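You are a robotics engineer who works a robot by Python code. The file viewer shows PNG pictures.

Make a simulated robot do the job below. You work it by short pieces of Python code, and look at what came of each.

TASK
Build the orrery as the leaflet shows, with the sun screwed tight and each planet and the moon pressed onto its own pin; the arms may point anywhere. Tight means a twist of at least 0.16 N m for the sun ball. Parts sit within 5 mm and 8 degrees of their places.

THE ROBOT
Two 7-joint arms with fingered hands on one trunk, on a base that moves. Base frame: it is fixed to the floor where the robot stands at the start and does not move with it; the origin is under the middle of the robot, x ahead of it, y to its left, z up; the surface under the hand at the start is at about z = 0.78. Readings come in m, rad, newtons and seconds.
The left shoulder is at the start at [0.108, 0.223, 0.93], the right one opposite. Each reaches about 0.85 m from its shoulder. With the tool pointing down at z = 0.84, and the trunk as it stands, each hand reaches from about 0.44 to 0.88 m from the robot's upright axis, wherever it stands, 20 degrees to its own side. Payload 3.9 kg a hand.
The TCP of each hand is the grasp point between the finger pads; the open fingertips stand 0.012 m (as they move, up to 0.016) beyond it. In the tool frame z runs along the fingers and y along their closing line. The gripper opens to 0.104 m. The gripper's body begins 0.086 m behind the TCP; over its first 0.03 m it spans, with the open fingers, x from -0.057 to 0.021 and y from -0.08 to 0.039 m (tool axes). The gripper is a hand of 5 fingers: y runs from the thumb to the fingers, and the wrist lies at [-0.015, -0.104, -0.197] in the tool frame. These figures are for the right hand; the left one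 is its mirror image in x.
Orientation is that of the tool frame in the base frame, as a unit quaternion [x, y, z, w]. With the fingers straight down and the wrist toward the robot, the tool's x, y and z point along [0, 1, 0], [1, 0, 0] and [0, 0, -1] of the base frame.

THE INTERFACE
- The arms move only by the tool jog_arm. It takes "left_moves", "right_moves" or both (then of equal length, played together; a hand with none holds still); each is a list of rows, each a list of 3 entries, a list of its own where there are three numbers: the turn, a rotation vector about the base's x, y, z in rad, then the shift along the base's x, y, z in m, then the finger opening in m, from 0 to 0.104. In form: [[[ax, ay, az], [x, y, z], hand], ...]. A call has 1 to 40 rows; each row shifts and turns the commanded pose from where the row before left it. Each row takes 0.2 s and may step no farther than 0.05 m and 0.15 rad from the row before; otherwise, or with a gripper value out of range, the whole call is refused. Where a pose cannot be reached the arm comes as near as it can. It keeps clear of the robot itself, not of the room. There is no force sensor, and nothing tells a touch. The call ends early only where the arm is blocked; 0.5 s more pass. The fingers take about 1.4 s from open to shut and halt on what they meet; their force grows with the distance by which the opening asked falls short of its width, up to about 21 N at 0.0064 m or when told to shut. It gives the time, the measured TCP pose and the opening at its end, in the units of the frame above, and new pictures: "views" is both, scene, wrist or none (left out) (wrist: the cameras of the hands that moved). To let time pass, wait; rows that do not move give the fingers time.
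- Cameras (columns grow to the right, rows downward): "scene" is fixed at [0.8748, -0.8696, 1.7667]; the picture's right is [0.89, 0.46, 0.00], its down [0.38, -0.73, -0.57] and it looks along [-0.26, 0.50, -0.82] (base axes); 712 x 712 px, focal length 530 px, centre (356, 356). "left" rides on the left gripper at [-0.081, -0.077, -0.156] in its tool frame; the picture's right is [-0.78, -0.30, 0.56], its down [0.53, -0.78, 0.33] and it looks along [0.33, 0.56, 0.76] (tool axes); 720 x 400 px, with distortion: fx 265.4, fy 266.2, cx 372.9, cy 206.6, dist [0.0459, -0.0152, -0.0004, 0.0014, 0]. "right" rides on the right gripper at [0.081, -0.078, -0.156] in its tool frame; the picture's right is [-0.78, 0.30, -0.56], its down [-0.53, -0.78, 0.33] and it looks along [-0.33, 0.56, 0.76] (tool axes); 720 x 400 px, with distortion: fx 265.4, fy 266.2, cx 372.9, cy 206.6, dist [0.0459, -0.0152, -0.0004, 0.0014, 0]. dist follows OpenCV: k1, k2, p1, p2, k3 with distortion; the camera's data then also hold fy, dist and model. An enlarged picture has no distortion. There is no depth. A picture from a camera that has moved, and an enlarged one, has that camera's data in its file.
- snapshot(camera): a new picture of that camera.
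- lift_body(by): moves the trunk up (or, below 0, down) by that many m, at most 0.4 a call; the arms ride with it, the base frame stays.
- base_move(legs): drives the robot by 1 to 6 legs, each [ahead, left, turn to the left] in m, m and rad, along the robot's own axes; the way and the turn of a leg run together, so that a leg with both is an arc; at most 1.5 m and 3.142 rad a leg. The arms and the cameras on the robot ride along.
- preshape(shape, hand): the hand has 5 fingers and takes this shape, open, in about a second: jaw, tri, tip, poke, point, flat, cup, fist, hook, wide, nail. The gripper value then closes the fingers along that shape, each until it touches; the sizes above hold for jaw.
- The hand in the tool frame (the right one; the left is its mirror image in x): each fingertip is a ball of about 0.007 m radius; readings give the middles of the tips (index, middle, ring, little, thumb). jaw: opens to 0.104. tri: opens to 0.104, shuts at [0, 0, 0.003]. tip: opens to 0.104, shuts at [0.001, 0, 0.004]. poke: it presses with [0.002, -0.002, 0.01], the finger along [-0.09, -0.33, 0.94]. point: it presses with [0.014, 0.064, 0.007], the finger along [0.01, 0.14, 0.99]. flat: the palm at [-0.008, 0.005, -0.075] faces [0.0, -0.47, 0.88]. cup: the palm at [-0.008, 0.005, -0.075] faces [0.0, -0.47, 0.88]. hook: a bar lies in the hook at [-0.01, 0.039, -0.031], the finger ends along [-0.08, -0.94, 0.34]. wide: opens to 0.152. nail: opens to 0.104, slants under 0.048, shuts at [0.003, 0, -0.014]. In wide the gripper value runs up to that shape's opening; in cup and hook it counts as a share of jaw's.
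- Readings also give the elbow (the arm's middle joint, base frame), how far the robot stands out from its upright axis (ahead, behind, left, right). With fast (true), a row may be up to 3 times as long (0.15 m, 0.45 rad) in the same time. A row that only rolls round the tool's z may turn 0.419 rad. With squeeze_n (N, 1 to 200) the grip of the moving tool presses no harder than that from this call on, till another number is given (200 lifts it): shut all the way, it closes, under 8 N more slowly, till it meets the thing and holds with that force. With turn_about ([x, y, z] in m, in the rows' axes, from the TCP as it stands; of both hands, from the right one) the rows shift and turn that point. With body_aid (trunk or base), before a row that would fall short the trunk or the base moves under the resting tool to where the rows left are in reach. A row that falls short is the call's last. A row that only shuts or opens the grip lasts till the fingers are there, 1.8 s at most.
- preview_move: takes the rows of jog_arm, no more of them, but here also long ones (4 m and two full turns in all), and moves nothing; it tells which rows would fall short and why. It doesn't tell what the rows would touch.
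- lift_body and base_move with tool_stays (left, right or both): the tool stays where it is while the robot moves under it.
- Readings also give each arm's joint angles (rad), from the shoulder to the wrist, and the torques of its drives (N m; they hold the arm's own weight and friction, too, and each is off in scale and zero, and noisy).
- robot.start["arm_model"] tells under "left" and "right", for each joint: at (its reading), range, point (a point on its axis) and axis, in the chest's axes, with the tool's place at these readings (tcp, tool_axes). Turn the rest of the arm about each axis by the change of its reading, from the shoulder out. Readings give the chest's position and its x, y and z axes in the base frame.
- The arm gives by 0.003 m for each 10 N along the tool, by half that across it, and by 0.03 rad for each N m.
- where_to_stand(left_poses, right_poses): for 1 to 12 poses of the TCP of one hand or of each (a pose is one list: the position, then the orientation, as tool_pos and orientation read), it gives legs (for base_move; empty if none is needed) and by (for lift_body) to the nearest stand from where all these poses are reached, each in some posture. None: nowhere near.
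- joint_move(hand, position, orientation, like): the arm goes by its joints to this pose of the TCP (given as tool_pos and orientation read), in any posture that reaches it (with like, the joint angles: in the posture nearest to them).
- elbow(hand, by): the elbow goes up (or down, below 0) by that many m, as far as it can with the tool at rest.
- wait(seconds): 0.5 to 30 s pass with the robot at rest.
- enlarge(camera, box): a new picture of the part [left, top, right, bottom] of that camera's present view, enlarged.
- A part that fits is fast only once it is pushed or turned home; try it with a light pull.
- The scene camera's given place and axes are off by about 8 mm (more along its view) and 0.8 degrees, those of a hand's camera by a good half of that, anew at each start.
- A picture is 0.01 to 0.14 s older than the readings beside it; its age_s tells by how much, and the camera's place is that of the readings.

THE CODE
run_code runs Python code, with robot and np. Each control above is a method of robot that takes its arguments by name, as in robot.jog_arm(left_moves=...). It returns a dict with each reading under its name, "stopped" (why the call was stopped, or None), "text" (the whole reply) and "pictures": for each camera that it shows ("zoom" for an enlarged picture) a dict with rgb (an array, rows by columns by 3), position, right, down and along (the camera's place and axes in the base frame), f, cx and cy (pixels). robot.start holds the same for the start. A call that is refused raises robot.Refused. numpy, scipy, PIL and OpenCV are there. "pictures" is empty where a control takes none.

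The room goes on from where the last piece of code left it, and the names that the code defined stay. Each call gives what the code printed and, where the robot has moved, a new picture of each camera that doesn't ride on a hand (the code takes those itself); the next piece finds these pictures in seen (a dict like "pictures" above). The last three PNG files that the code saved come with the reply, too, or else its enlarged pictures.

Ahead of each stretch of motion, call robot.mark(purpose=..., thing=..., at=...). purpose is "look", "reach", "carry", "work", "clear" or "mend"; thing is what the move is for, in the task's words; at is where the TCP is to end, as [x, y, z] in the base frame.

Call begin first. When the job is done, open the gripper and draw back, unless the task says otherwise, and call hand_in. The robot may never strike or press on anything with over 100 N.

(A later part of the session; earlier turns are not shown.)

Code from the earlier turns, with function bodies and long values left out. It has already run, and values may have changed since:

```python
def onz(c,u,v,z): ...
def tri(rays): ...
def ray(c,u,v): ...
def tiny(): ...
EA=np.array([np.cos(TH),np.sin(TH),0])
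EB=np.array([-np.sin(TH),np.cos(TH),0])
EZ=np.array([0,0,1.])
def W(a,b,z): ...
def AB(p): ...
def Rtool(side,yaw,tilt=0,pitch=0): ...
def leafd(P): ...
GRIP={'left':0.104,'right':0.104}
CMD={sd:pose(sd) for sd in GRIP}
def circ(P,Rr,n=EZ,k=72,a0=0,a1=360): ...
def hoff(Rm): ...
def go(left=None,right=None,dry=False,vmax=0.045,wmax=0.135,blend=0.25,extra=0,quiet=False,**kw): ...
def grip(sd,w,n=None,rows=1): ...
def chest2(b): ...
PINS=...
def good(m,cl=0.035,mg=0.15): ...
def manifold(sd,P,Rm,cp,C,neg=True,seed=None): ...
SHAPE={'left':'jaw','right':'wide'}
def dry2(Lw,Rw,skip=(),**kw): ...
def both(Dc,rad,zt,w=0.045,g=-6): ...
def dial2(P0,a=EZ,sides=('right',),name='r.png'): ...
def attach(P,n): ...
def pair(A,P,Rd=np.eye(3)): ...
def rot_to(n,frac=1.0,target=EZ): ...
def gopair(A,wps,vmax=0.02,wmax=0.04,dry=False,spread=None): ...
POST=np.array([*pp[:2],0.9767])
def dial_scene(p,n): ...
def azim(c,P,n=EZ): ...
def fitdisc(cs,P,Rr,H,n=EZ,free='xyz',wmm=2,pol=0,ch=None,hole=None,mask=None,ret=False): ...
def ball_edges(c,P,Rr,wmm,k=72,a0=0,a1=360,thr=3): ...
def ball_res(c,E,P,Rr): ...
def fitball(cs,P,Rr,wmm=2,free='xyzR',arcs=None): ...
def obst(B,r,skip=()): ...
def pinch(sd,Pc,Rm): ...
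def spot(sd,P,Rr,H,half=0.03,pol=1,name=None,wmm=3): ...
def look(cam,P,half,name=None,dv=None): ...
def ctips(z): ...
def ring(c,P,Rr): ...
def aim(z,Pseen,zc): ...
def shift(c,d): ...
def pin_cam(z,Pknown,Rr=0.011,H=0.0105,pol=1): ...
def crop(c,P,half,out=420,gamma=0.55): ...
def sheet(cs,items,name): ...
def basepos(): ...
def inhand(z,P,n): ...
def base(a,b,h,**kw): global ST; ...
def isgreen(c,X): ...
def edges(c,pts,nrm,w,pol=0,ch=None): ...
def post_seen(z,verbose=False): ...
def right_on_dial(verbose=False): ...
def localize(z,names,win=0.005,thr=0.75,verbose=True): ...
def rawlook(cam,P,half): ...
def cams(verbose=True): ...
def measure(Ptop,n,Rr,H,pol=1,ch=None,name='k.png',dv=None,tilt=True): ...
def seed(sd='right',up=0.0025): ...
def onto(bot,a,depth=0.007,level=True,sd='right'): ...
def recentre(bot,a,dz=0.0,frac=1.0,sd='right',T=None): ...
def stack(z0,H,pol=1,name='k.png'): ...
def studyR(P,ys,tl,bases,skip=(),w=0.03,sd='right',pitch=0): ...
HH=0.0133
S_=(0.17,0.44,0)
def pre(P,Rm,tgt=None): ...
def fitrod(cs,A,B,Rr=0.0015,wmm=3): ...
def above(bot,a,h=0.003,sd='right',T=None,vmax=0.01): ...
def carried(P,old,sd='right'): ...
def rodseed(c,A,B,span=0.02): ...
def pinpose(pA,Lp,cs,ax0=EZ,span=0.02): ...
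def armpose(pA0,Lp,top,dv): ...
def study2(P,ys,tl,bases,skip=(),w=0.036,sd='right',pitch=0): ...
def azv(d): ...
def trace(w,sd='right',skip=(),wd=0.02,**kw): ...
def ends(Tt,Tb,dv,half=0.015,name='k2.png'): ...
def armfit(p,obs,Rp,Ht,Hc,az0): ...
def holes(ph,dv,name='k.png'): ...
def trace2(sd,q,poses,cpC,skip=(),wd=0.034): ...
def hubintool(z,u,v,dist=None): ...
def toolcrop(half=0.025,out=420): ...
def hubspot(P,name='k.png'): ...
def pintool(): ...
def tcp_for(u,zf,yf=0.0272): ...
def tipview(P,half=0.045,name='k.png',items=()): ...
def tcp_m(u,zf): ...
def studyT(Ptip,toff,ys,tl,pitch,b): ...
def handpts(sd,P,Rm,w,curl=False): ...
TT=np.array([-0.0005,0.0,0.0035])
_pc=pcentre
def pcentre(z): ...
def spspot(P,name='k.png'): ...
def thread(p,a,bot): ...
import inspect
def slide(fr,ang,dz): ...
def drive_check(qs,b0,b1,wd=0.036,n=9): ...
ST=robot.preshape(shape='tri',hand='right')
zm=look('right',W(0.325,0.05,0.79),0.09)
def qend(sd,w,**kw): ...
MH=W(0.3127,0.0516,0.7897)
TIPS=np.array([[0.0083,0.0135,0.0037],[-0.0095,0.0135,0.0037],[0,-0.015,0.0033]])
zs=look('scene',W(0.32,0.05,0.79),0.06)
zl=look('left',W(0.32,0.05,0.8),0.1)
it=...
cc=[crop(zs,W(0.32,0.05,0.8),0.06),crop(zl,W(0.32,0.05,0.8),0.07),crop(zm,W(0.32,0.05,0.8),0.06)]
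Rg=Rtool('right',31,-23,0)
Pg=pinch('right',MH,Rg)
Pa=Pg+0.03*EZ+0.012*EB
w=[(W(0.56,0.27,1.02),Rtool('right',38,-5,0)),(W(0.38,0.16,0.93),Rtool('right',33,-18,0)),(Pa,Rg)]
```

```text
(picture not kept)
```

```python
sc=seen['scene'] if 'scene' in seen else None
sc=sc or robot.snapshot(camera='scene')['pictures']['scene']
for u,v in ((470,78),(297,168),(240,195),(590,195),(555,55)):
    print((u,v),AB(onz(sc,u,v,0.0)).round(2))
SHAPE['right']='tip'
for b in ((0.0,0.3,0),(-0.02,0.33,0),(0.0,0.25,0)):
    Pup=Pg+0.09*EA+0.07*EB; Pup[2]=0.97; Ru=Rtool('right',35,-15,0)
    Pp,Rp=pre(Pup,Ru,b); print(b,AB(Pp))
    w=[(W(0.62,0.30,1.02),Rtool('right',39,-5,0)),(Pp,Rp)]
    trace(w,wd=0.036); q=qend('right',w)
    drive_check({'right':q,'left':np.array(ST['left_joint angles'])},S_,b,n=4)
    trace2('right',q,[(Pup+(Pa-Pup)*s,Rtool('right',35-4*s,-15-8*s)) for s in np.linspace(0,1,5)]+[(Pg,Rg)],chest2(b),skip=('merc','mhub'),wd=0.034)
SHAPE['right']='tri'
```

```text
(470, 78) [-0.91  2.25  0.  ]
(297, 168) [-0.9   0.87  0.  ]
(240, 195) [-0.91  0.52  0.  ]
(590, 195) [ 0.25  1.87 -0.  ]
(555, 55) [-0.73  2.89  0.  ]
(0.0, 0.3, 0) [0.5713 0.266  0.97  ]
[0.665 0.37  1.017] True [ 1.59  0.7  -1.73  1.83  1.19 -0.82  0.56] [0.44 0.03 1.26] 0.155@27 0.032 post
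[0.642 0.326 1.02 ] True [ 1.61  0.84 -1.75  1.96  1.15 -0.85  0.57] [ 0.41 -0.    1.26] 0.150@27 0.063 post
[0.615 0.296 1.019] True [ 1.63  0.94 -1.77  2.09  1.07 -0.91  0.62] [ 0.39 -0.03  1.26] 0.141@27 0.095 Vcw
[0.585 0.273 0.99 ] True [ 1.57  1.   -1.83  2.24  0.79 -1.    0.8 ] [ 0.37 -0.04  1.25] 0.101@27 0.101 leaf
[0.571 0.266 0.97 ] True [ 1.51  1.   -1.86  2.29  0.64 -1.05  0.88] [ 0.37 -0.04  1.24] 0.080@27 0.080 leaf
right [0.57 0.26 0.97] hand 0.087 leaf arm 0.088 leaf | left [0.66 0.64 1.15] hand 0.176 leaf arm 0.130 leaf
right [0.51 0.21 0.97] hand 0.134 leaf arm 0.130 leaf | left [0.61 0.59 1.15] hand 0.162 leaf arm 0.126 leaf
right [0.46 0.17 0.97] hand 0.114 leaf arm 0.099 leaf | left [0.55 0.55 1.15] hand 0.143 leaf arm 0.138 leaf
right [0.4  0.12 0.97] hand 0.072 leaf arm 0.073 leaf | left [0.49 0.5  1.15] hand 0.103 leaf arm 0.130 leaf
[0.402 0.123 0.97 ] True [ 1.5   0.99 -1.87  2.28  0.63 -1.05  0.89] sw 9 [ 0.2  -0.19  1.24] 0.072@26 0.073 leaf
[0.38  0.108 0.933] True [ 1.4   1.02 -1.92  2.31  0.43 -1.07  0.97] sw 10 [ 0.19 -0.19  1.22] 0.065@26 0.061 leaf
[0.357 0.094 0.896] True [ 1.28  1.04 -1.97  2.32  0.22 -1.1   1.05] sw 11 [ 0.18 -0.2   1.2 ] 0.058@26 0.050 leaf
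[0.335 0.079 0.86 ] True [ 1.16  1.05 -2.02  2.3   0.03 -1.12  1.12] sw 12 [ 0.17 -0.2   1.18] 0.052@26 0.040 leaf
[0.312 0.065 0.823] True [ 1.04  1.04 -2.06  2.25 -0.15 -1.15  1.21] sw 14 [ 0.16 -0.2   1.16] 0.047@26 0.032 leaf
[0.312 0.053 0.793] True [ 0.99  1.03 -2.07  2.16 -0.22 -1.08  1.26] sw 14 [ 0.16 -0.19  1.15] 0.028@26 0.013 leaf
(-0.02, 0.33, 0) [0.591  0.2358 0.97  ]
[0.663 0.378 1.016] True [ 1.58  0.69 -1.73  1.83  1.17 -0.82  0.59] [0.44 0.03 1.26] 0.153@27 0.030 post
[0.642 0.341 1.019] True [ 1.61  0.8  -1.75  1.95  1.14 -0.86  0.6 ] [0.42 0.   1.26] 0.146@27 0.052 post
[0.623 0.306 1.02 ] True [ 1.63  0.91 -1.77  2.05  1.11 -0.89  0.6 ] [ 0.4  -0.02  1.26] 0.145@27 0.085 post
[0.607 0.273 1.01 ] True [ 1.62  1.   -1.8   2.14  0.97 -0.93  0.65] [ 0.37 -0.04  1.26] 0.133@27 0.104 Vcw
[0.596 0.249 0.986] True [ 1.56  1.05 -1.83  2.2   0.8  -0.95  0.72] [ 0.36 -0.05  1.25] 0.116@27 0.113 Vcw
[0.591 0.236 0.97 ] True [ 1.52  1.07 -1.86  2.22  0.7  -0.96  0.76] [ 0.35 -0.05  1.24] 0.109@27 0.108 leaf
right [0.59 0.23 0.97] hand 0.115 leaf arm 0.116 leaf | left [0.66 0.64 1.15] hand 0.176 leaf arm 0.130 leaf
right [0.53 0.19 0.97] hand 0.136 leaf arm 0.125 leaf | left [0.6  0.6  1.15] hand 0.161 leaf arm 0.128 leaf
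right [0.46 0.16 0.97] hand 0.104 leaf arm 0.088 leaf | left [0.54 0.57 1.15] hand 0.132 leaf arm 0.141 leaf
right [0.4  0.12 0.97] hand 0.072 leaf arm 0.073 leaf | left [0.47 0.53 1.15] hand 0.094 leaf arm 0.126 leaf
[0.402 0.123 0.97 ] True [ 1.51  1.06 -1.86  2.21  0.69 -0.95  0.76] sw 8 [ 0.16 -0.17  1.24] 0.072@26 0.073 leaf
[0.38  0.108 0.933] True [ 1.41  1.1  -1.9   2.25  0.48 -0.96  0.86] sw 9 [ 0.15 -0.17  1.23] 0.065@26 0.061 leaf
[0.357 0.094 0.896] True [ 1.29  1.13 -1.94  2.26  0.28 -0.97  0.95] sw 9 [ 0.14 -0.18  1.21] 0.058@26 0.050 leaf
[0.335 0.079 0.86 ] True [ 1.17  1.13 -1.98  2.24  0.07 -0.99  1.05] sw 10 [ 0.13 -0.18  1.19] 0.052@26 0.040 leaf
[0.312 0.065 0.823] True [ 1.05  1.13 -2.01  2.2  -0.12 -1.01  1.15] sw 11 [ 0.12 -0.18  1.17] 0.047@26 0.032 leaf
[0.312 0.053 0.793] True [ 0.99  1.11 -2.02  2.1  -0.2  -0.95  1.22] sw 11 [ 0.12 -0.18  1.16] 0.028@26 0.013 leaf
(0.0, 0.25, 0) [0.5718 0.3159 0.97  ]
[0.666 0.363 1.016] True [ 1.59  0.72 -1.73  1.83  1.2  -0.81  0.54] [0.44 0.02 1.26] 0.156@8 0.035 post
[0.644 0.319 1.02 ] True [ 1.61  0.85 -1.75  1.95  1.17 -0.84  0.54] [ 0.41 -0.01  1.26] 0.154@27 0.069 post
[0.618 0.299 1.02 ] True [ 1.63  0.93 -1.77  2.08  1.08 -0.9   0.62] [ 0.39 -0.03  1.26] 0.143@27 0.092 post
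[0.587 0.305 0.991] True [ 1.57  0.89 -1.83  2.22  0.77 -1.05  0.88] [ 0.4  -0.02  1.25] 0.084@27 0.074 Opin
[0.572 0.316 0.97 ] True [ 1.51  0.83 -1.85  2.26  0.62 -1.16  1.  ] [ 0.41 -0.    1.24] 0.047@27 0.048 leaf
right [0.57 0.31 0.97] hand 0.054 leaf arm 0.054 leaf | left [0.66 0.64 1.15] hand 0.176 leaf arm 0.130 leaf
right [0.51 0.25 0.97] hand 0.106 leaf arm 0.106 leaf | left [0.61 0.58 1.15] hand 0.157 Jpin arm 0.126 leaf
right [0.46 0.18 0.97] hand 0.129 leaf arm 0.115 leaf | left [0.55 0.51 1.15] hand 0.143 leaf arm 0.138 leaf
right [0.4  0.12 0.97] hand 0.072 leaf arm 0.073 leaf | left [0.49 0.45 1.15] hand 0.103 leaf arm 0.130 leaf
[0.402 0.123 0.97 ] True [ 1.5   0.82 -1.86  2.25  0.62 -1.15  1.01] sw 11 [ 0.25 -0.2   1.24] 0.072@26 0.073 leaf
[0.38  0.108 0.933] True [ 1.4   0.84 -1.92  2.29  0.43 -1.2   1.08] sw 14 [ 0.24 -0.2   1.21] 0.065@26 0.061 leaf
[0.357 0.094 0.896] True [ 1.3   0.85 -1.98  2.31  0.25 -1.24  1.15] sw 16 [ 0.23 -0.21  1.19] 0.058@26 0.050 leaf
[0.335 0.079 0.86 ] True [ 1.19  0.86 -2.05  2.29  0.07 -1.27  1.21] sw 18 [ 0.22 -0.21  1.17] 0.052@26 0.040 leaf
[0.312 0.065 0.823] True [ 1.08  0.85 -2.1   2.25 -0.09 -1.31  1.27] sw 20 [ 0.21 -0.21  1.14] 0.047@26 0.032 leaf
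[0.312 0.053 0.793] True [ 1.03  0.85 -2.12  2.16 -0.16 -1.24  1.31] sw 20 [ 0.2  -0.21  1.13] 0.028@26 0.013 leaf
at 474 s; pictures: none, as the robot has not moved
```

```python
M_ST=(0.0,0.3,0)
robot.mark(purpose='reach',thing='Mercury arm',at=Pg.tolist())
ST=robot.preshape(shape='tip',hand='right'); SHAPE['right']='tip'; GRIP['right']=0.104
Pup=Pg+0.09*EA+0.07*EB; Pup[2]=0.97; Ru=Rtool('right',35,-15,0)
Pp,Rp=pre(Pup,Ru,M_ST)
go(right=[(W(0.62,0.30,1.02),Rtool('right',39,-5,0),0.07),(Pp,Rp,0.045)],blend=0)
base(*M_ST)
Pa=Pg+0.032*EZ+0.008*EB
trace([(Pa+0.015*EZ+0.008*EB,Rg),(Pa,Rg)],skip=('mhub',),wd=0.036)
```

```text
t 476.7
 right [0.5718 0.2648 0.9702] w 0.0478 err mm [ 0.5 -1.2  0.2] deg [ 0.2 -0.1 -0.3] el [ 0.37 -0.04  1.24] cl 0.081 q [ 1.48  1.   -1.84  2.29  0.61 -1.06  0.89]
t 479.1 None base [-0.0001  0.2973] h 0.2 [('left', [0.494, 0.498, 1.146]), ('right', [0.402, 0.122, 0.971])]
[0.378 0.112 0.951] True [ 1.42  1.03 -1.88  2.34  0.49 -1.09  0.94] [ 0.19 -0.19  1.23] 0.073@26 0.068 leaf
[0.346 0.096 0.917] True [ 1.3   1.07 -1.94  2.39  0.27 -1.14  1.03] [ 0.18 -0.2   1.21] 0.074@26 0.062 leaf
[0.325 0.082 0.881] True [ 1.18  1.07 -2.    2.37  0.06 -1.17  1.1 ] [ 0.17 -0.2   1.19] 0.069@26 0.054 leaf
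[0.313 0.07  0.843] True [ 1.07  1.05 -2.04  2.3  -0.1  -1.18  1.18] [ 0.16 -0.2   1.17] 0.058@26 0.031 merc
[0.312 0.061 0.825] True [ 1.04  1.05 -2.05  2.25 -0.15 -1.14  1.2 ] [ 0.16 -0.2   1.16] 0.046@26 0.019 merc
at 479 s; pictures: scene
```

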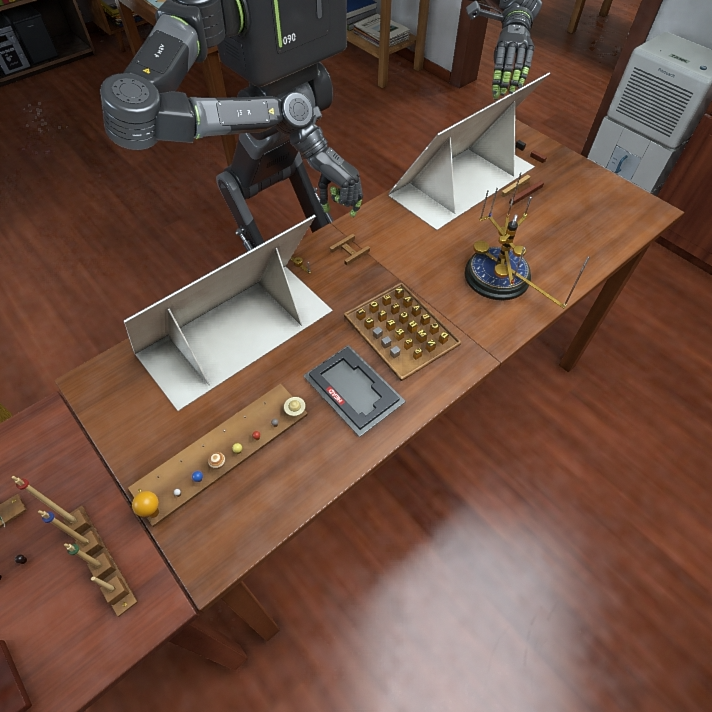

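```python
Pa=Pg+0.022*EZ+0.003*EB
go(right=[(Pa+0.025*EZ+0.012*EB,Rg,0.036),(Pa,Rg,0.034)],blend=0)
p,z=hubspot(W(0.3127,0.0516,0.7938))
print(obst(*handpts('right',CMD['right'][0],Rg,0.034,True),('mhub',)))
zs=look('scene',W(0.32,0.05,0.83),0.09); sheet([crop(zs,W(0.32,0.05,0.83),0.08,600)],[p],'k0.png'); tiny()
```

```text
t 481.3
 right [0.3109 0.0544 0.816 ] w 0.0351 err mm [-1.2 -1.3  1.3] deg [ 0.2 -0.  -0.1] el [ 0.15 -0.2   1.16] cl 0.042 q [ 1.01  1.06 -2.05  2.23 -0.18 -1.13  1.22]
hub [0.3124 0.0539 0.7938] off x -3.60 y -2.40 z -19.16 mm res 0.09 tips z [0.8125 0.8142]
(0.01637394656024641, 'merc')
at 481 s; pictures: scene, k.png, k0.png, t.png
```

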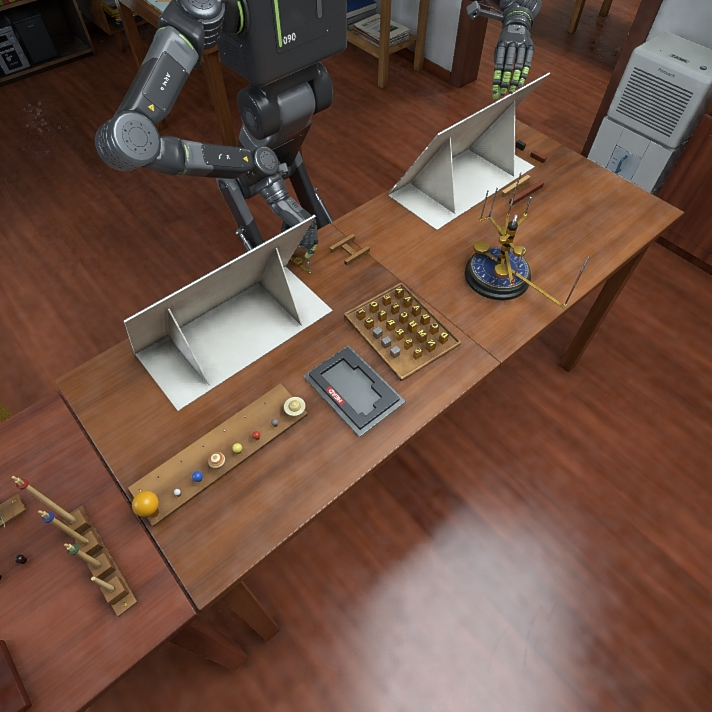

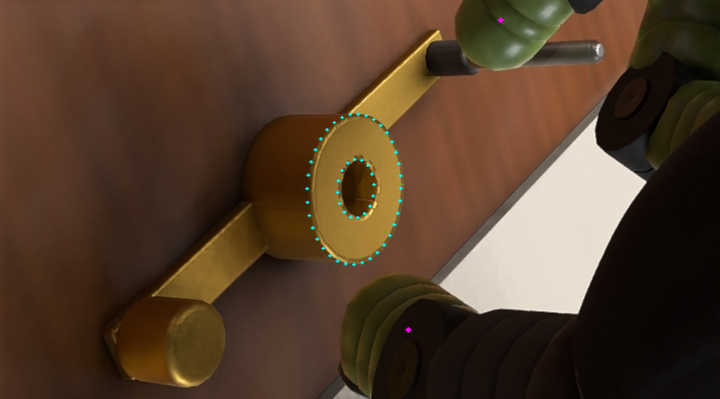

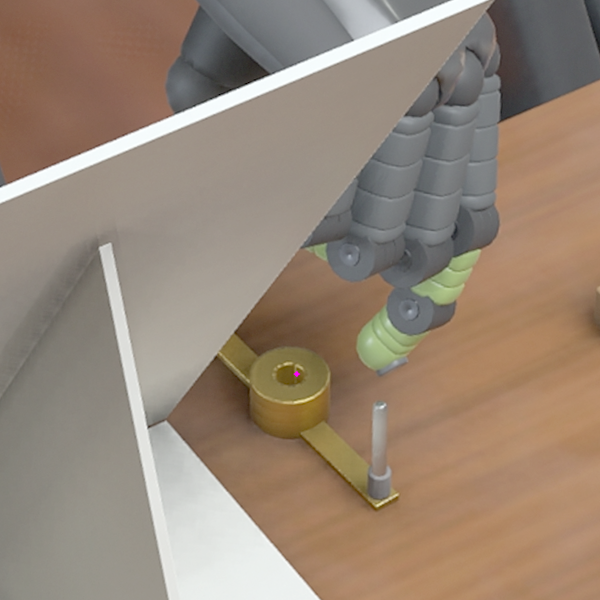

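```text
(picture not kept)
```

```python
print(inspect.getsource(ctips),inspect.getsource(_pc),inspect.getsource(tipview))
zs=look('scene',W(0.32,0.055,0.805),0.035); t_=ctips(z)
ps,_,_,_,e=fitdisc(zs,W(0.3127,0.0516,0.7938),0.011,HH,free='xy',wmm=1.5,pol=0,hole=0.0043); print(AB(ps),e)
def ballc(c,P,r,k=24):
    n=(c['position']-P); n/=np.linalg.norm(n); return circ(P,r,n,k)
c1=crop(zs,W(0.32,0.055,0.805),0.025,600); c2=crop(z,t_[0],0.012,600)
sheet([c1,c2],[circ(ps,0.011,k=24),t_[0],ballc(zs,t_[0],0.0065)],'k0.png'); tiny()
```

```text
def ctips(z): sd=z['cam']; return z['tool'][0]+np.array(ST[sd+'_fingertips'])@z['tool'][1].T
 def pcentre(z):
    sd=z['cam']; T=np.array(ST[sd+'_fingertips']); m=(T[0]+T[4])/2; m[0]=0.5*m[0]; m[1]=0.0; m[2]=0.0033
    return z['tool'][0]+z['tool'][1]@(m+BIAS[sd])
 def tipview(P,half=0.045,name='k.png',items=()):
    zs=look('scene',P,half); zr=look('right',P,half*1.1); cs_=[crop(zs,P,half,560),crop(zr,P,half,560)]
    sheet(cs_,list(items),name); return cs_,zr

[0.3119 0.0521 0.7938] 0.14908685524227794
at 481 s; pictures: k0.png, t.png
```

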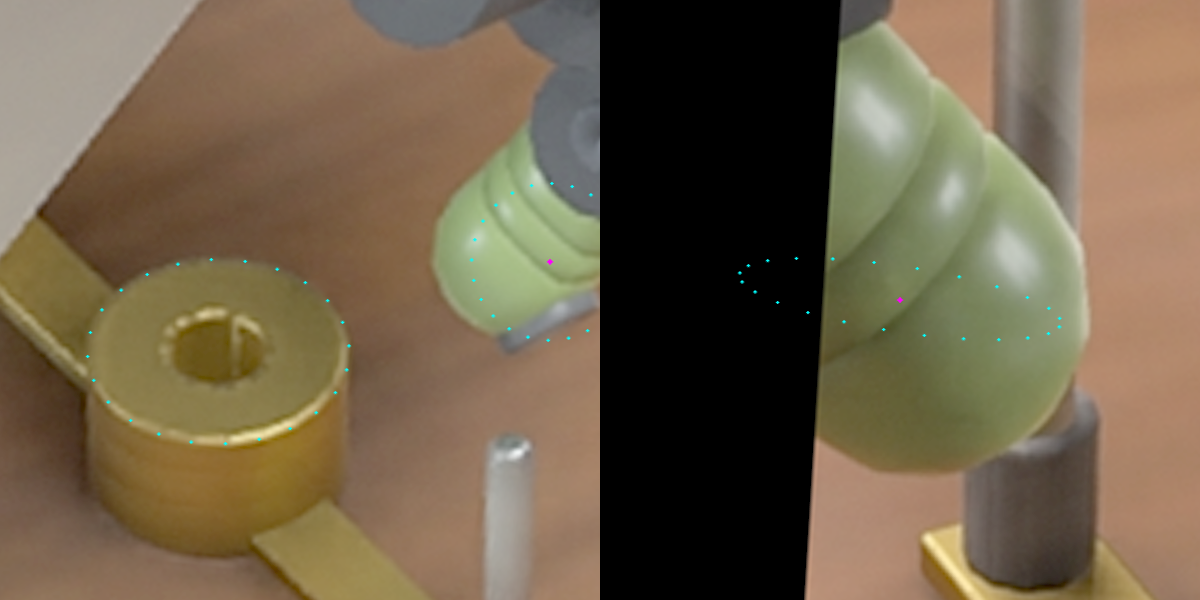

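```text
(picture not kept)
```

```python
hx,hy=hoff(Rg); pm=p-0.0006*hx
Pn=aim(z,pm,0.7898); Pn[:2]=CMD['right'][0][:2]+0.85*(Pn-CMD['right'][0])[:2]
print(obst(*handpts('right',Pn,Rg,0.033,True),('mhub',)))
go(right=[(Pn+0.009*EZ,Rg,0.033),(Pn,Rg,0.033)],vmax=0.01,blend=0)
p,z=hubspot(p); t_=ctips(z)
zs=look('scene',W(0.32,0.055,0.80),0.05); c1=crop(zs,W(0.32,0.055,0.80),0.035,600)
sheet([c1],[circ(ps,0.011,k=24),t_[0],t_[4],ballc(zs,t_[0],0.0065)],'k0.png'); tiny()
```

```text
(0.012423836254297011, 'leaf')
t 482.2
 right [0.3125 0.0532 0.7923] w 0.0348 err mm [ 0.4  1.6 -0.2] deg [ 0.4  0.1 -0.1] el [ 0.16 -0.19  1.15] cl 0.029 q [ 0.96  1.03 -2.05  2.15 -0.23 -1.09  1.26]
hub [0.3112 0.0536 0.7938] off x 0.17 y -1.55 z 4.95 mm res 0.09 tips z [0.7886 0.7893]
at 482 s; pictures: scene, k.png, k0.png, t.png
```

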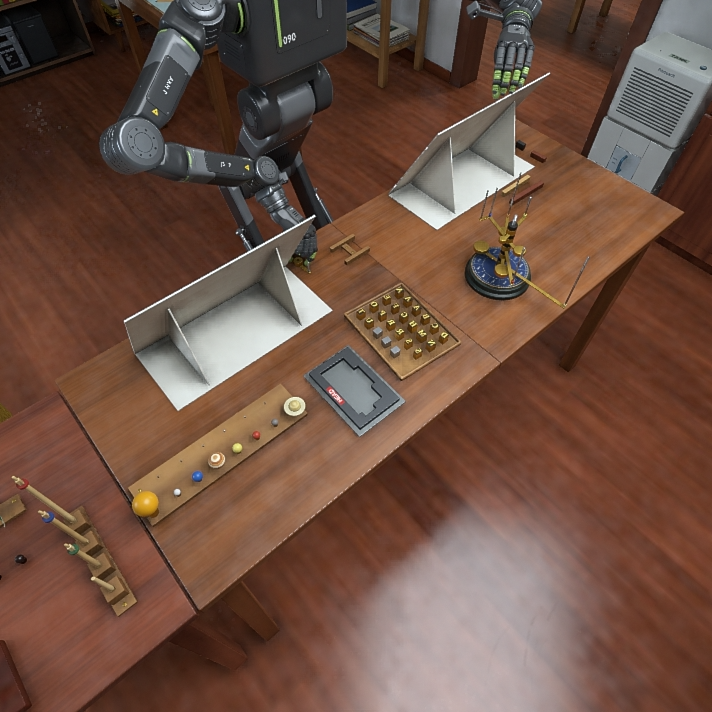

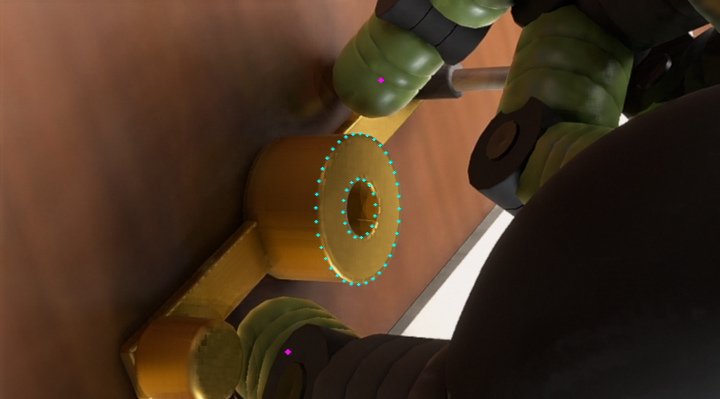

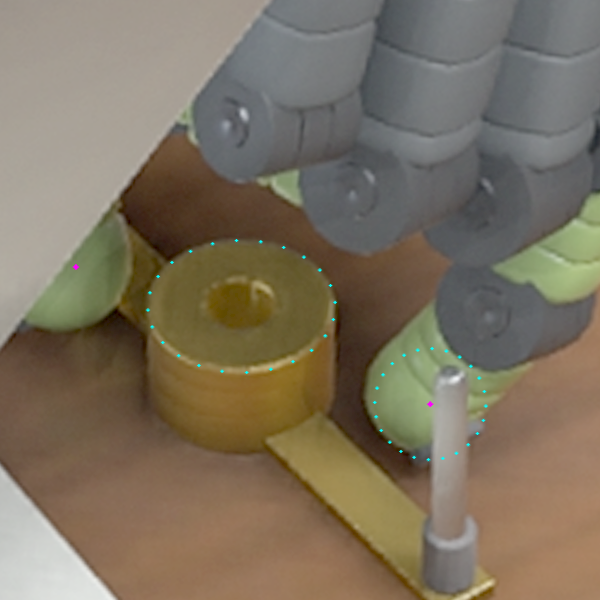

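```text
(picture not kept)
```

```python
Pn=CMD['right'][0]-0.0011*hy+0.0009*EZ
go(right=[(Pn,Rg,0.030)],blend=0)
grip('right',0.0,8)
p,z=hubspot(p); t_=ctips(z); print('sep',np.linalg.norm(t_[0]-t_[4]))
zs=look('scene',W(0.32,0.055,0.80),0.05); c1=crop(zs,W(0.32,0.055,0.80),0.035,600)
sheet([c1],[circ(ps,0.011,k=24),t_[0],t_[4]],'k0.png'); tiny()
```

```text
t 482.9
 right [0.3121 0.0513 0.7927] w 0.0298 err mm [ 0.9  0.2 -0.7] deg [ 0.2 -0.  -0.1] el [ 0.16 -0.2   1.15] cl 0.030 q [ 0.96  1.04 -2.05  2.16 -0.23 -1.09  1.26]
t 484.2
 right [0.312  0.0512 0.7926] w 0.0203 err mm [ 0.9  0.2 -0.8] deg [ 0.2 -0.  -0.1] el [ 0.16 -0.2   1.15] cl 0.029 q [ 0.96  1.04 -2.05  2.16 -0.23 -1.09  1.26]
hub [0.3095 0.0525 0.7938] off x 1.94 y -1.18 z 5.30 mm res 0.11 tips z [0.7882 0.7905]
sep 0.032389350101538
at 484 s; pictures: scene, k.png, k0.png, t.png
```

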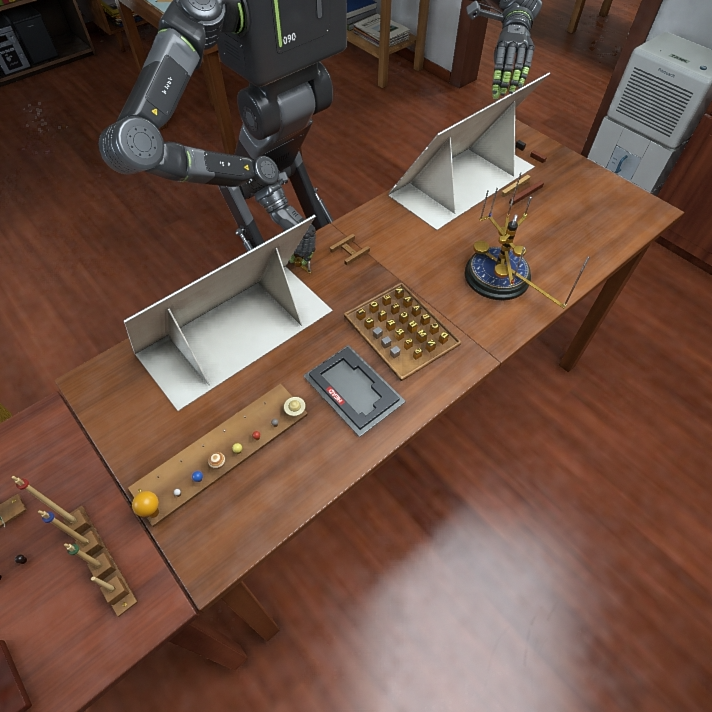

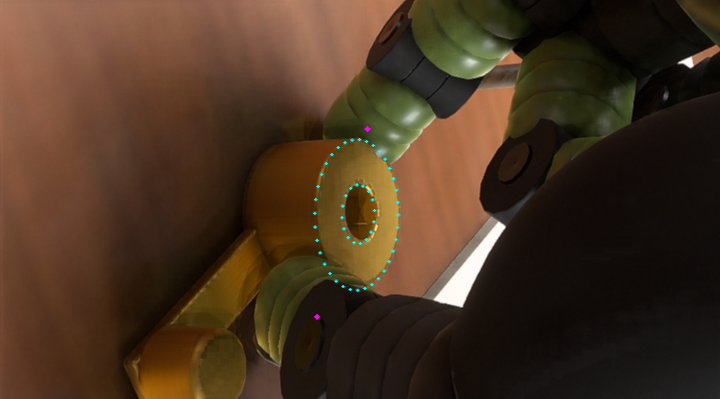

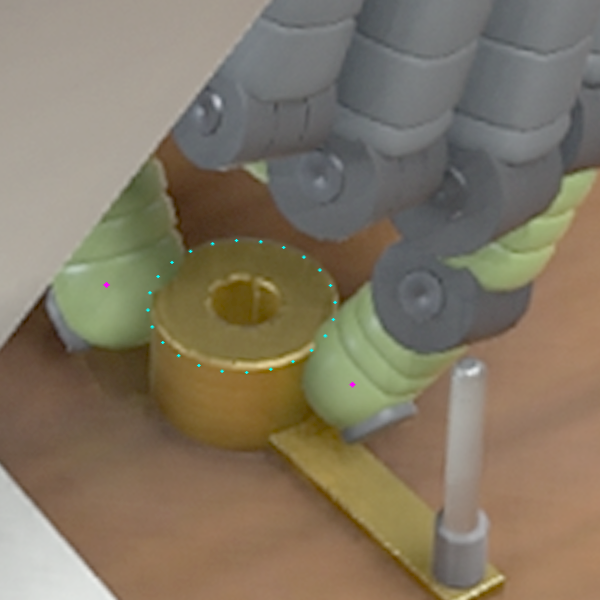

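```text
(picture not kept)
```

```python
robot.mark(purpose='carry',thing='Mercury arm',at=(POST+0.02*EZ).tolist())
del PINS['merc'],PINS['mhub']
pt0=z['tool'][1].T@(p-z['tool'][0]); P=CMD['right'][0]
go(right=[(P+0.004*EZ,Rg,0.0),(P+0.013*EZ+0.002*EB,Rg,0.0)],vmax=0.005,blend=0)
z=look('right',p+0.013*EZ,0.03); pe=z['tool'][0]+z['tool'][1]@pt0; p,z=hubspot(pe); t_=ctips(z); print('sep',np.linalg.norm(t_[0]-t_[4]),'moved in hand mm',(z['tool'][1].T@(p-pe)*1000).round(2))
zs=look('scene',p+0.006*EZ,0.05); c1=crop(zs,p+0.006*EZ+0.008*EA,0.035,600)
sheet([c1],[circ(p,0.011,k=24),t_[0],t_[4]],'k0.png'); tiny()
```

```text
t 485.4
 right [0.3118 0.0532 0.807 ] w 0.0196 err mm [0.6 0.1 0.6] deg [ 0.2 -0.  -0.2] el [ 0.15 -0.2   1.15] cl 0.036 q [ 0.98  1.06 -2.04  2.2  -0.2  -1.11  1.23]
hub [0.3112 0.0551 0.8085] off x 1.91 y -1.58 z 5.44 mm res 0.13 tips z [0.8022 0.8052]
sep 0.032962099447699 moved in hand mm [ 0.26 -0.41 -0.11]
at 485 s; pictures: scene, k.png, k0.png, t.png
```

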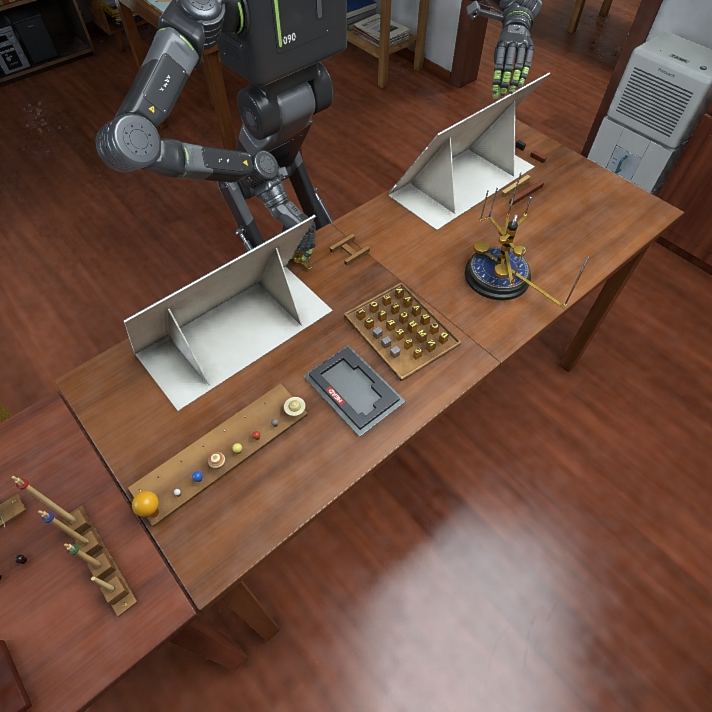

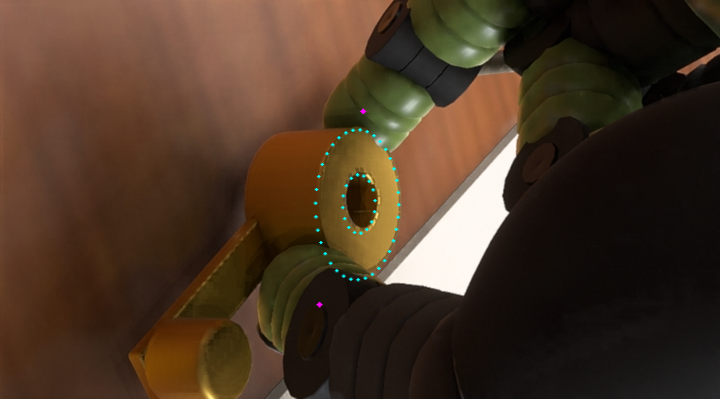

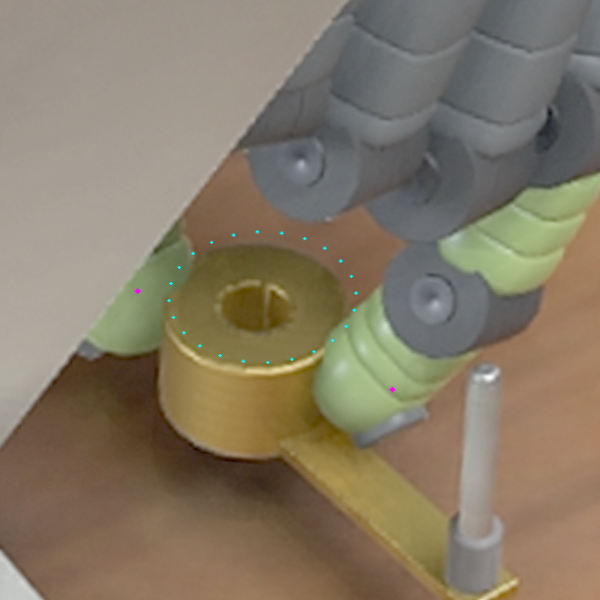

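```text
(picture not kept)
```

```python
pt1=z['tool'][1].T@(p-z['tool'][0]); z1=z; P=CMD['right'][0]
w=[(P+0.015*EZ+0.012*EB+0.003*EA,Rg,0.0),(P+0.04*EZ+0.035*EB+0.03*EA,Rg,0.0)]
trace(w,wd=0.02,vmax=0.018)
go(right=w,vmax=0.018,blend=0)
z=look('right',CMD['right'][0],0.03); pe=z['tool'][0]+z['tool'][1]@pt1; p,z=hubspot(pe); t_=ctips(z); print('sep',np.linalg.norm(t_[0]-t_[4]),'moved in hand mm',(z['tool'][1].T@(p-pe)*1000).round(2))
zs=look('scene',p+0.006*EZ,0.05); c1=crop(zs,p+0.006*EZ+0.008*EA,0.04,600)
sheet([c1],[circ(p,0.011,k=24),t_[0],t_[4]],'k0.png'); tiny()
```

```text
[0.312 0.059 0.814] True [ 1.    1.05 -2.03  2.22 -0.17 -1.12  1.21] [ 0.16 -0.2   1.16] 0.040@26 0.026 leaf
[0.316 0.068 0.825] True [ 1.02  1.03 -2.02  2.24 -0.13 -1.16  1.19] [ 0.16 -0.19  1.16] 0.047@26 0.033 leaf
[0.324 0.076 0.835] True [ 1.05  1.01 -2.    2.25 -0.08 -1.18  1.17] [ 0.17 -0.19  1.16] 0.051@26 0.039 leaf
[0.335 0.085 0.843] True [ 1.08  0.98 -1.99  2.25 -0.03 -1.19  1.15] [ 0.18 -0.19  1.16] 0.053@26 0.043 leaf
[0.341 0.088 0.846] True [ 1.09  0.97 -1.98  2.24 -0.   -1.19  1.14] [ 0.18 -0.18  1.16] 0.053@26 0.045 leaf
t 486.9
 right [0.343  0.0885 0.8477] w 0.0197 err mm [1.8 0.5 1.3] deg [ 0.2 -0.  -0.1] el [ 0.19 -0.19  1.17] cl 0.054 q [ 1.1   0.97 -1.99  2.26 -0.   -1.2   1.15]
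hub [0.3397 0.0907 0.848 ] off x 1.94 y -1.62 z 5.44 mm res 0.10 tips z [0.8417 0.8447]
sep 0.032962099447699046 moved in hand mm [ 0.03 -0.03 -0.01]
at 487 s; pictures: scene, k.png, k0.png, t.png
```

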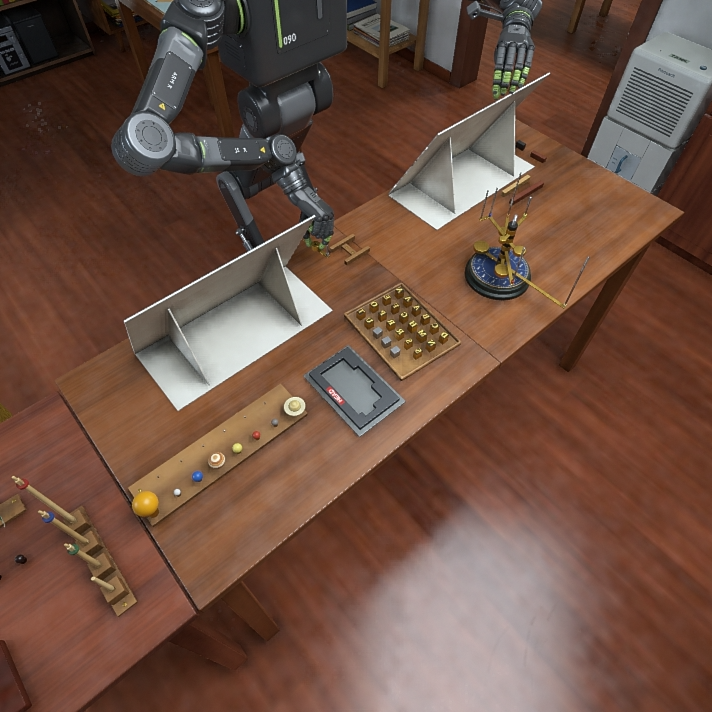

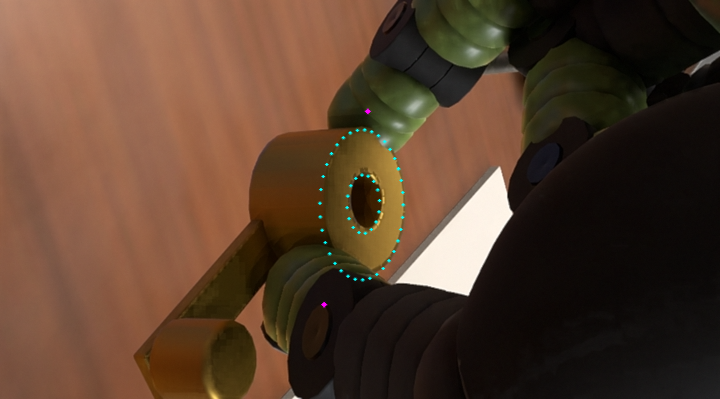

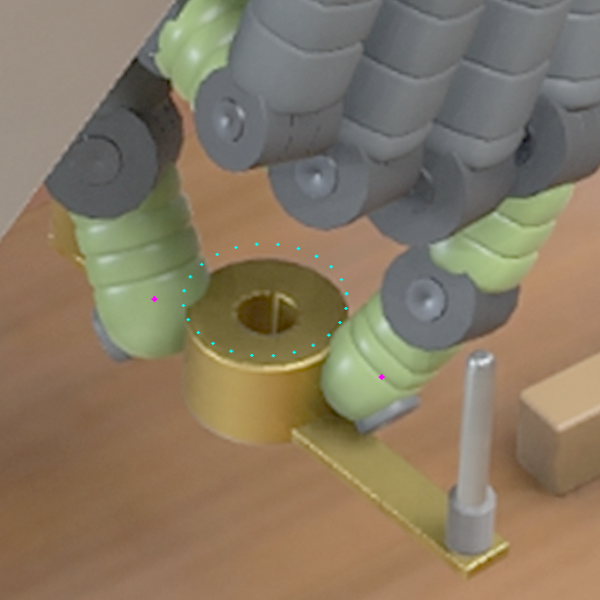

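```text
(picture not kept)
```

```python
old=CMD['right']; off=pt1.copy()
Rn=Rtool('right',42,-23,0); Pt=POST+(0.0138+0.028)*EZ-Rn@off
Pp,Rp=pre(Pt,Rn,S_); print(AB(Pp))
w=[(W(0.42,0.16,0.93),Rtool('right',35,-23,0),0.0),(Pp,Rp,0.0)]
trace(w,wd=0.02,vmax=0.03); q=qend('right',w)
drive_check({'right':q,'left':np.array(ST['left_joint angles'])},M_ST,S_,wd=0.02,n=6)
```

```text
[0.5096 0.2601 1.0164]
[0.352 0.097 0.858] True [ 1.14  0.95 -1.97  2.25  0.06 -1.2   1.12] [ 0.19 -0.18  1.17] 0.057@26 0.053 leaf
[0.369 0.112 0.877] True [ 1.2   0.91 -1.94  2.24  0.15 -1.21  1.08] [ 0.21 -0.17  1.18] 0.067@26 0.067 leaf
[0.387 0.128 0.896] True [ 1.25  0.86 -1.9   2.23  0.24 -1.22  1.04] [ 0.22 -0.16  1.18] 0.078@26 0.083 leaf
[0.404 0.144 0.914] True [ 1.3   0.81 -1.87  2.2   0.33 -1.23  1.  ] [ 0.24 -0.15  1.19] 0.091@26 0.099 leaf
[0.421 0.161 0.931] True [ 1.35  0.76 -1.84  2.16  0.42 -1.23  0.97] [ 0.25 -0.13  1.2 ] 0.105@26 0.117 leaf
[0.438 0.179 0.948] True [ 1.39  0.71 -1.81  2.12  0.49 -1.22  0.92] [ 0.27 -0.12  1.21] 0.120@26 0.135 leaf
[0.455 0.197 0.965] True [ 1.44  0.66 -1.79  2.06  0.57 -1.21  0.88] [ 0.28 -0.11  1.22] 0.136@26 0.149 leaf
[0.472 0.216 0.981] True [ 1.47  0.6  -1.76  2.    0.64 -1.2   0.83] [ 0.29 -0.09  1.23] 0.142@26 0.136 leaf
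[0.489 0.235 0.997] True [ 1.5   0.54 -1.74  1.93  0.7  -1.18  0.78] [ 0.3  -0.07  1.24] 0.131@26 0.127 leaf
[0.502 0.251 1.01 ] True [ 1.53  0.5  -1.72  1.87  0.75 -1.16  0.74] [ 0.31 -0.06  1.25] 0.124@26 0.123 leaf
[0.51  0.26  1.016] True [ 1.54  0.47 -1.71  1.83  0.78 -1.16  0.71] [ 0.31 -0.05  1.25] 0.122@26 0.123 leaf
right [0.51 0.26 1.02] hand 0.122 leaf arm 0.121 leaf | left [0.49 0.5  1.15] hand 0.105 leaf arm 0.124 leaf
right [0.55 0.29 1.02] hand 0.092 leaf arm 0.092 leaf | left [0.53 0.53 1.15] hand 0.128 leaf arm 0.136 leaf
right [0.58 0.32 1.02] hand 0.071 Opin arm 0.073 leaf | left [0.56 0.56 1.15] hand 0.144 leaf arm 0.131 leaf
right [0.61 0.34 1.02] hand 0.062 Opin arm 0.071 leaf | left [0.6  0.58 1.15] hand 0.155 leaf arm 0.124 leaf
right [0.65 0.37 1.02] hand 0.035 post arm 0.083 Opin | left [0.63 0.61 1.15] hand 0.160 leaf arm 0.120 leaf
right [0.68 0.4  1.02] hand 0.031 post arm 0.087 post | left [0.66 0.64 1.15] hand 0.171 leaf arm 0.126 leaf
at 487 s; pictures: none, as the robot has not moved
```

```python
go(right=w,vmax=0.03,blend=0)
base(*S_)
dv=cams(); ph=CMD['right'][0]+CMD['right'][1]@off
c1,c2=holes(ph,dv)
Tt=ph+0.043*azv(16)+0.0225*EZ; Tb=ph+0.043*azv(16)-0.0037*EZ
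cs,cc=ends(Tt,Tb,dv,0.012); tiny()
```

```text
t 490.3
 right [0.5097 0.2604 1.0156] w 0.0197 err mm [ 0.1  0.3 -0.8] deg [ 0.2  0.  -0.1] el [ 0.31 -0.06  1.25] cl 0.120 q [ 1.53  0.47 -1.71  1.84  0.76 -1.16  0.72]
t 492.6 None base [0.168  0.4409] h 0.2 [('left', [0.664, 0.639, 1.145]), ('right', [0.678, 0.401, 1.016])]
  right: 5 marks res 0.02 mm dv [ 1.2 -0.1  0.1 -0.3 -1.2 -0.1]
  left: 6 marks res 0.01 mm dv [-0.7 -0.3  0.9 -0.7  0.8 -0.9]
at 493 s; pictures: scene, k.png, k2.png, t.png
```

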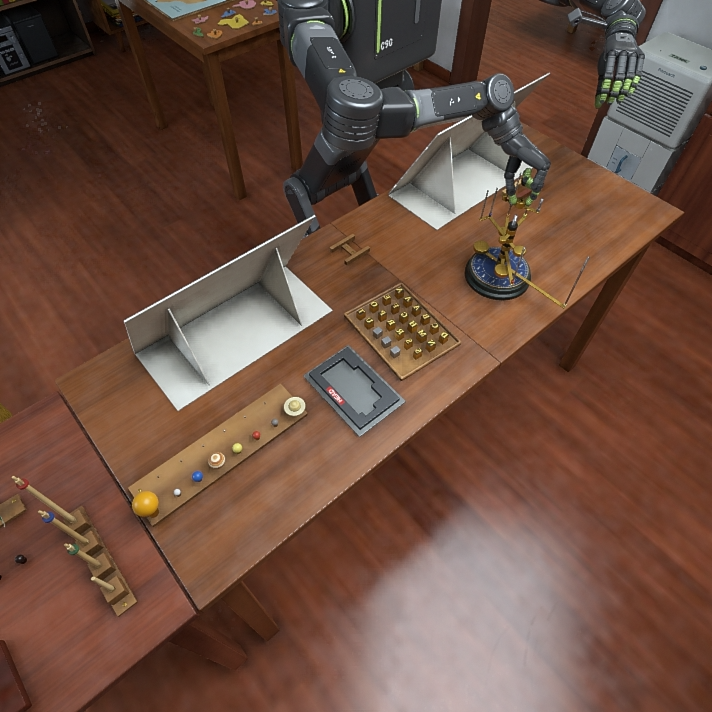

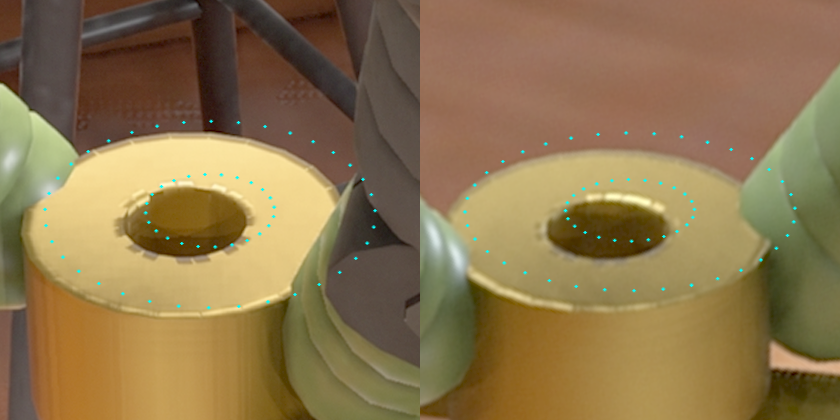

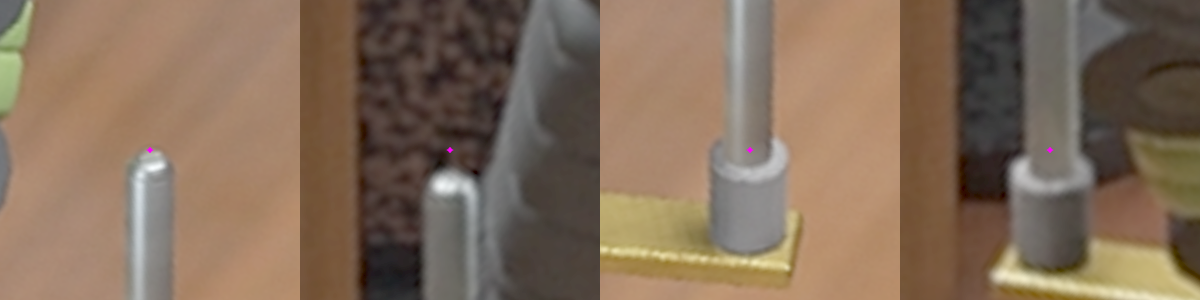

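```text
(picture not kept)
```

```python
ph,e=tri([ray(c1,186,221),ray(c2,186,227)]); print(AB(ph),e,AB(ph-POST)*1000)
obs=[('t',cc[0],150,158),('t',cc[1],151,174),('c',cc[2],149,157),('c',cc[3],151,171)]
Tt,e1=tri([ray(cc[0],150,158),ray(cc[1],151,174)]); Tb,e2=tri([ray(cc[2],149,157),ray(cc[3],151,171)])
ax=(Tt-Tb)/np.linalg.norm(Tt-Tb); print(AB(Tt-ph),AB(Tb-ph),e1,e2,AB(ax),np.linalg.norm((Tb-ph)[:2]),np.linalg.norm(Tt-Tb))
zs=look('scene',ph,0.03); zl=look('left',ph,0.03,dv=dv[1]); zr=look('right',ph,0.03,dv=dv[0])
p_,_,_,a_,e=fitdisc([zr,zl,zs],ph,0.011,HH,EZ,free='xyzuv',wmm=0.9,pol=0,hole=0.0043); print(AB(p_),AB(a_),e)
sheet([crop(zr,ph-0.006*EZ,0.02),crop(zl,ph-0.006*EZ,0.02),crop(zs,ph-0.006*EZ,0.02)],[circ(p_,0.011,a_,36),circ(p_-HH*a_,0.011,a_,36),circ(p_,0.0043,a_,16)],'k.png'); tiny()
```

```text
[0.6772 0.4022 1.017 ] [np.float64(0.00014036661348415318), np.float64(0.00014036661348398738)] [-0.1604  0.966  40.2862]
[0.0398 0.0114 0.022 ] [ 0.0398  0.0113 -0.004 ] [np.float64(0.00017156961819304303), np.float64(0.0001715696181927348)] [np.float64(0.00011763111901156358), np.float64(0.00011763111901169244)] [-0.0016  0.0058  1.    ] 0.04137015729816202 0.026006860206336302
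[0.6772 0.4021 1.0165] [-0.0233  0.0144  0.9996] 0.12801521702865803
at 493 s; pictures: k.png, t.png
```

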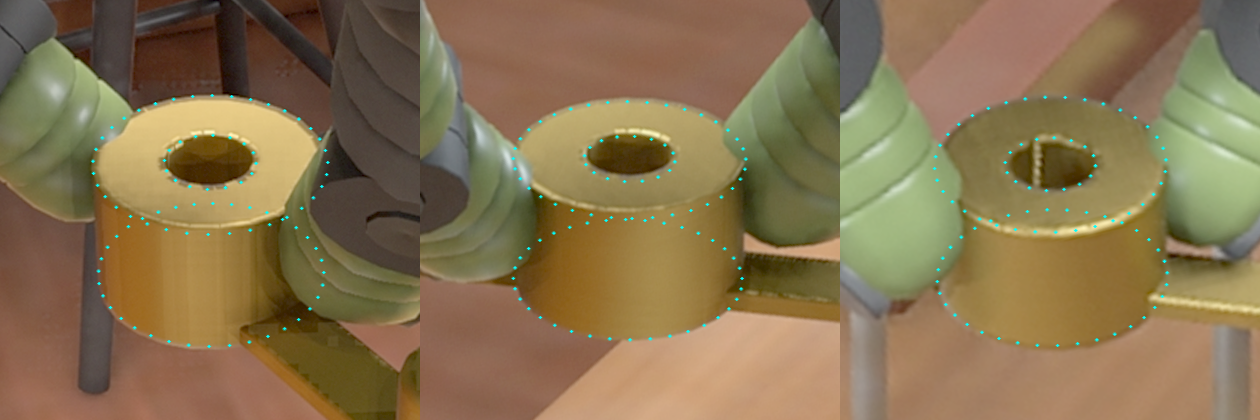

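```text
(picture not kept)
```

```python
ax=-0.005*EA+0.008*EB+EZ; ax/=np.linalg.norm(ax); ph=(ph+p_)/2
old=CMD['right']; bot=ph-HH*ax
above(bot,ax,0.003,vmax=0.008)
ph=carried(ph,old); Tt=carried(Tt,old); Tb=carried(Tb,old)
def hub3(ph,name='k.png'):
    dv=cams(False); zs=look('scene',ph,0.03); zl=look('left',ph,0.03,dv=dv[1]); zr=look('right',ph,0.03,dv=dv[0])
    p_,_,_,_,e=fitdisc([zr,zl,zs],ph,0.011,HH,EZ,free='xyz',wmm=1.8,pol=0)
    p_,_,_,_,e=fitdisc([zr,zl,zs],p_,0.011,HH,EZ,free='xyz',wmm=0.8,pol=0,hole=0.0043); print(AB(p_),'bottom-post mm',(AB(p_-HH*EZ-POST)*1000).round(2),round(e,3))
    sheet([crop(c,p_-0.008*EZ,0.022) for c in (zr,zl,zs)],[circ(p_,0.011,EZ,36),circ(p_-HH*EZ,0.011,EZ,36),circ(p_,0.0043,EZ,16),circ(POST,0.00215,k=12)],name); return p_
ph=hub3(ph); tiny()
```

```text
t 493.7
 right [0.6768 0.3998 0.9919] w 0.0188 err mm [-1.6 -0.2 -0.4] deg [-0.2  0.1 -0.1] el [0.48 0.08 1.23] cl 0.094 q [ 1.48  0.47 -1.72  1.82  0.71 -1.13  0.74]
[0.6772 0.3999 0.9918] bottom-post mm [-0.11 -1.28  1.8 ] 0.141
at 494 s; pictures: scene, k.png, t.png
```

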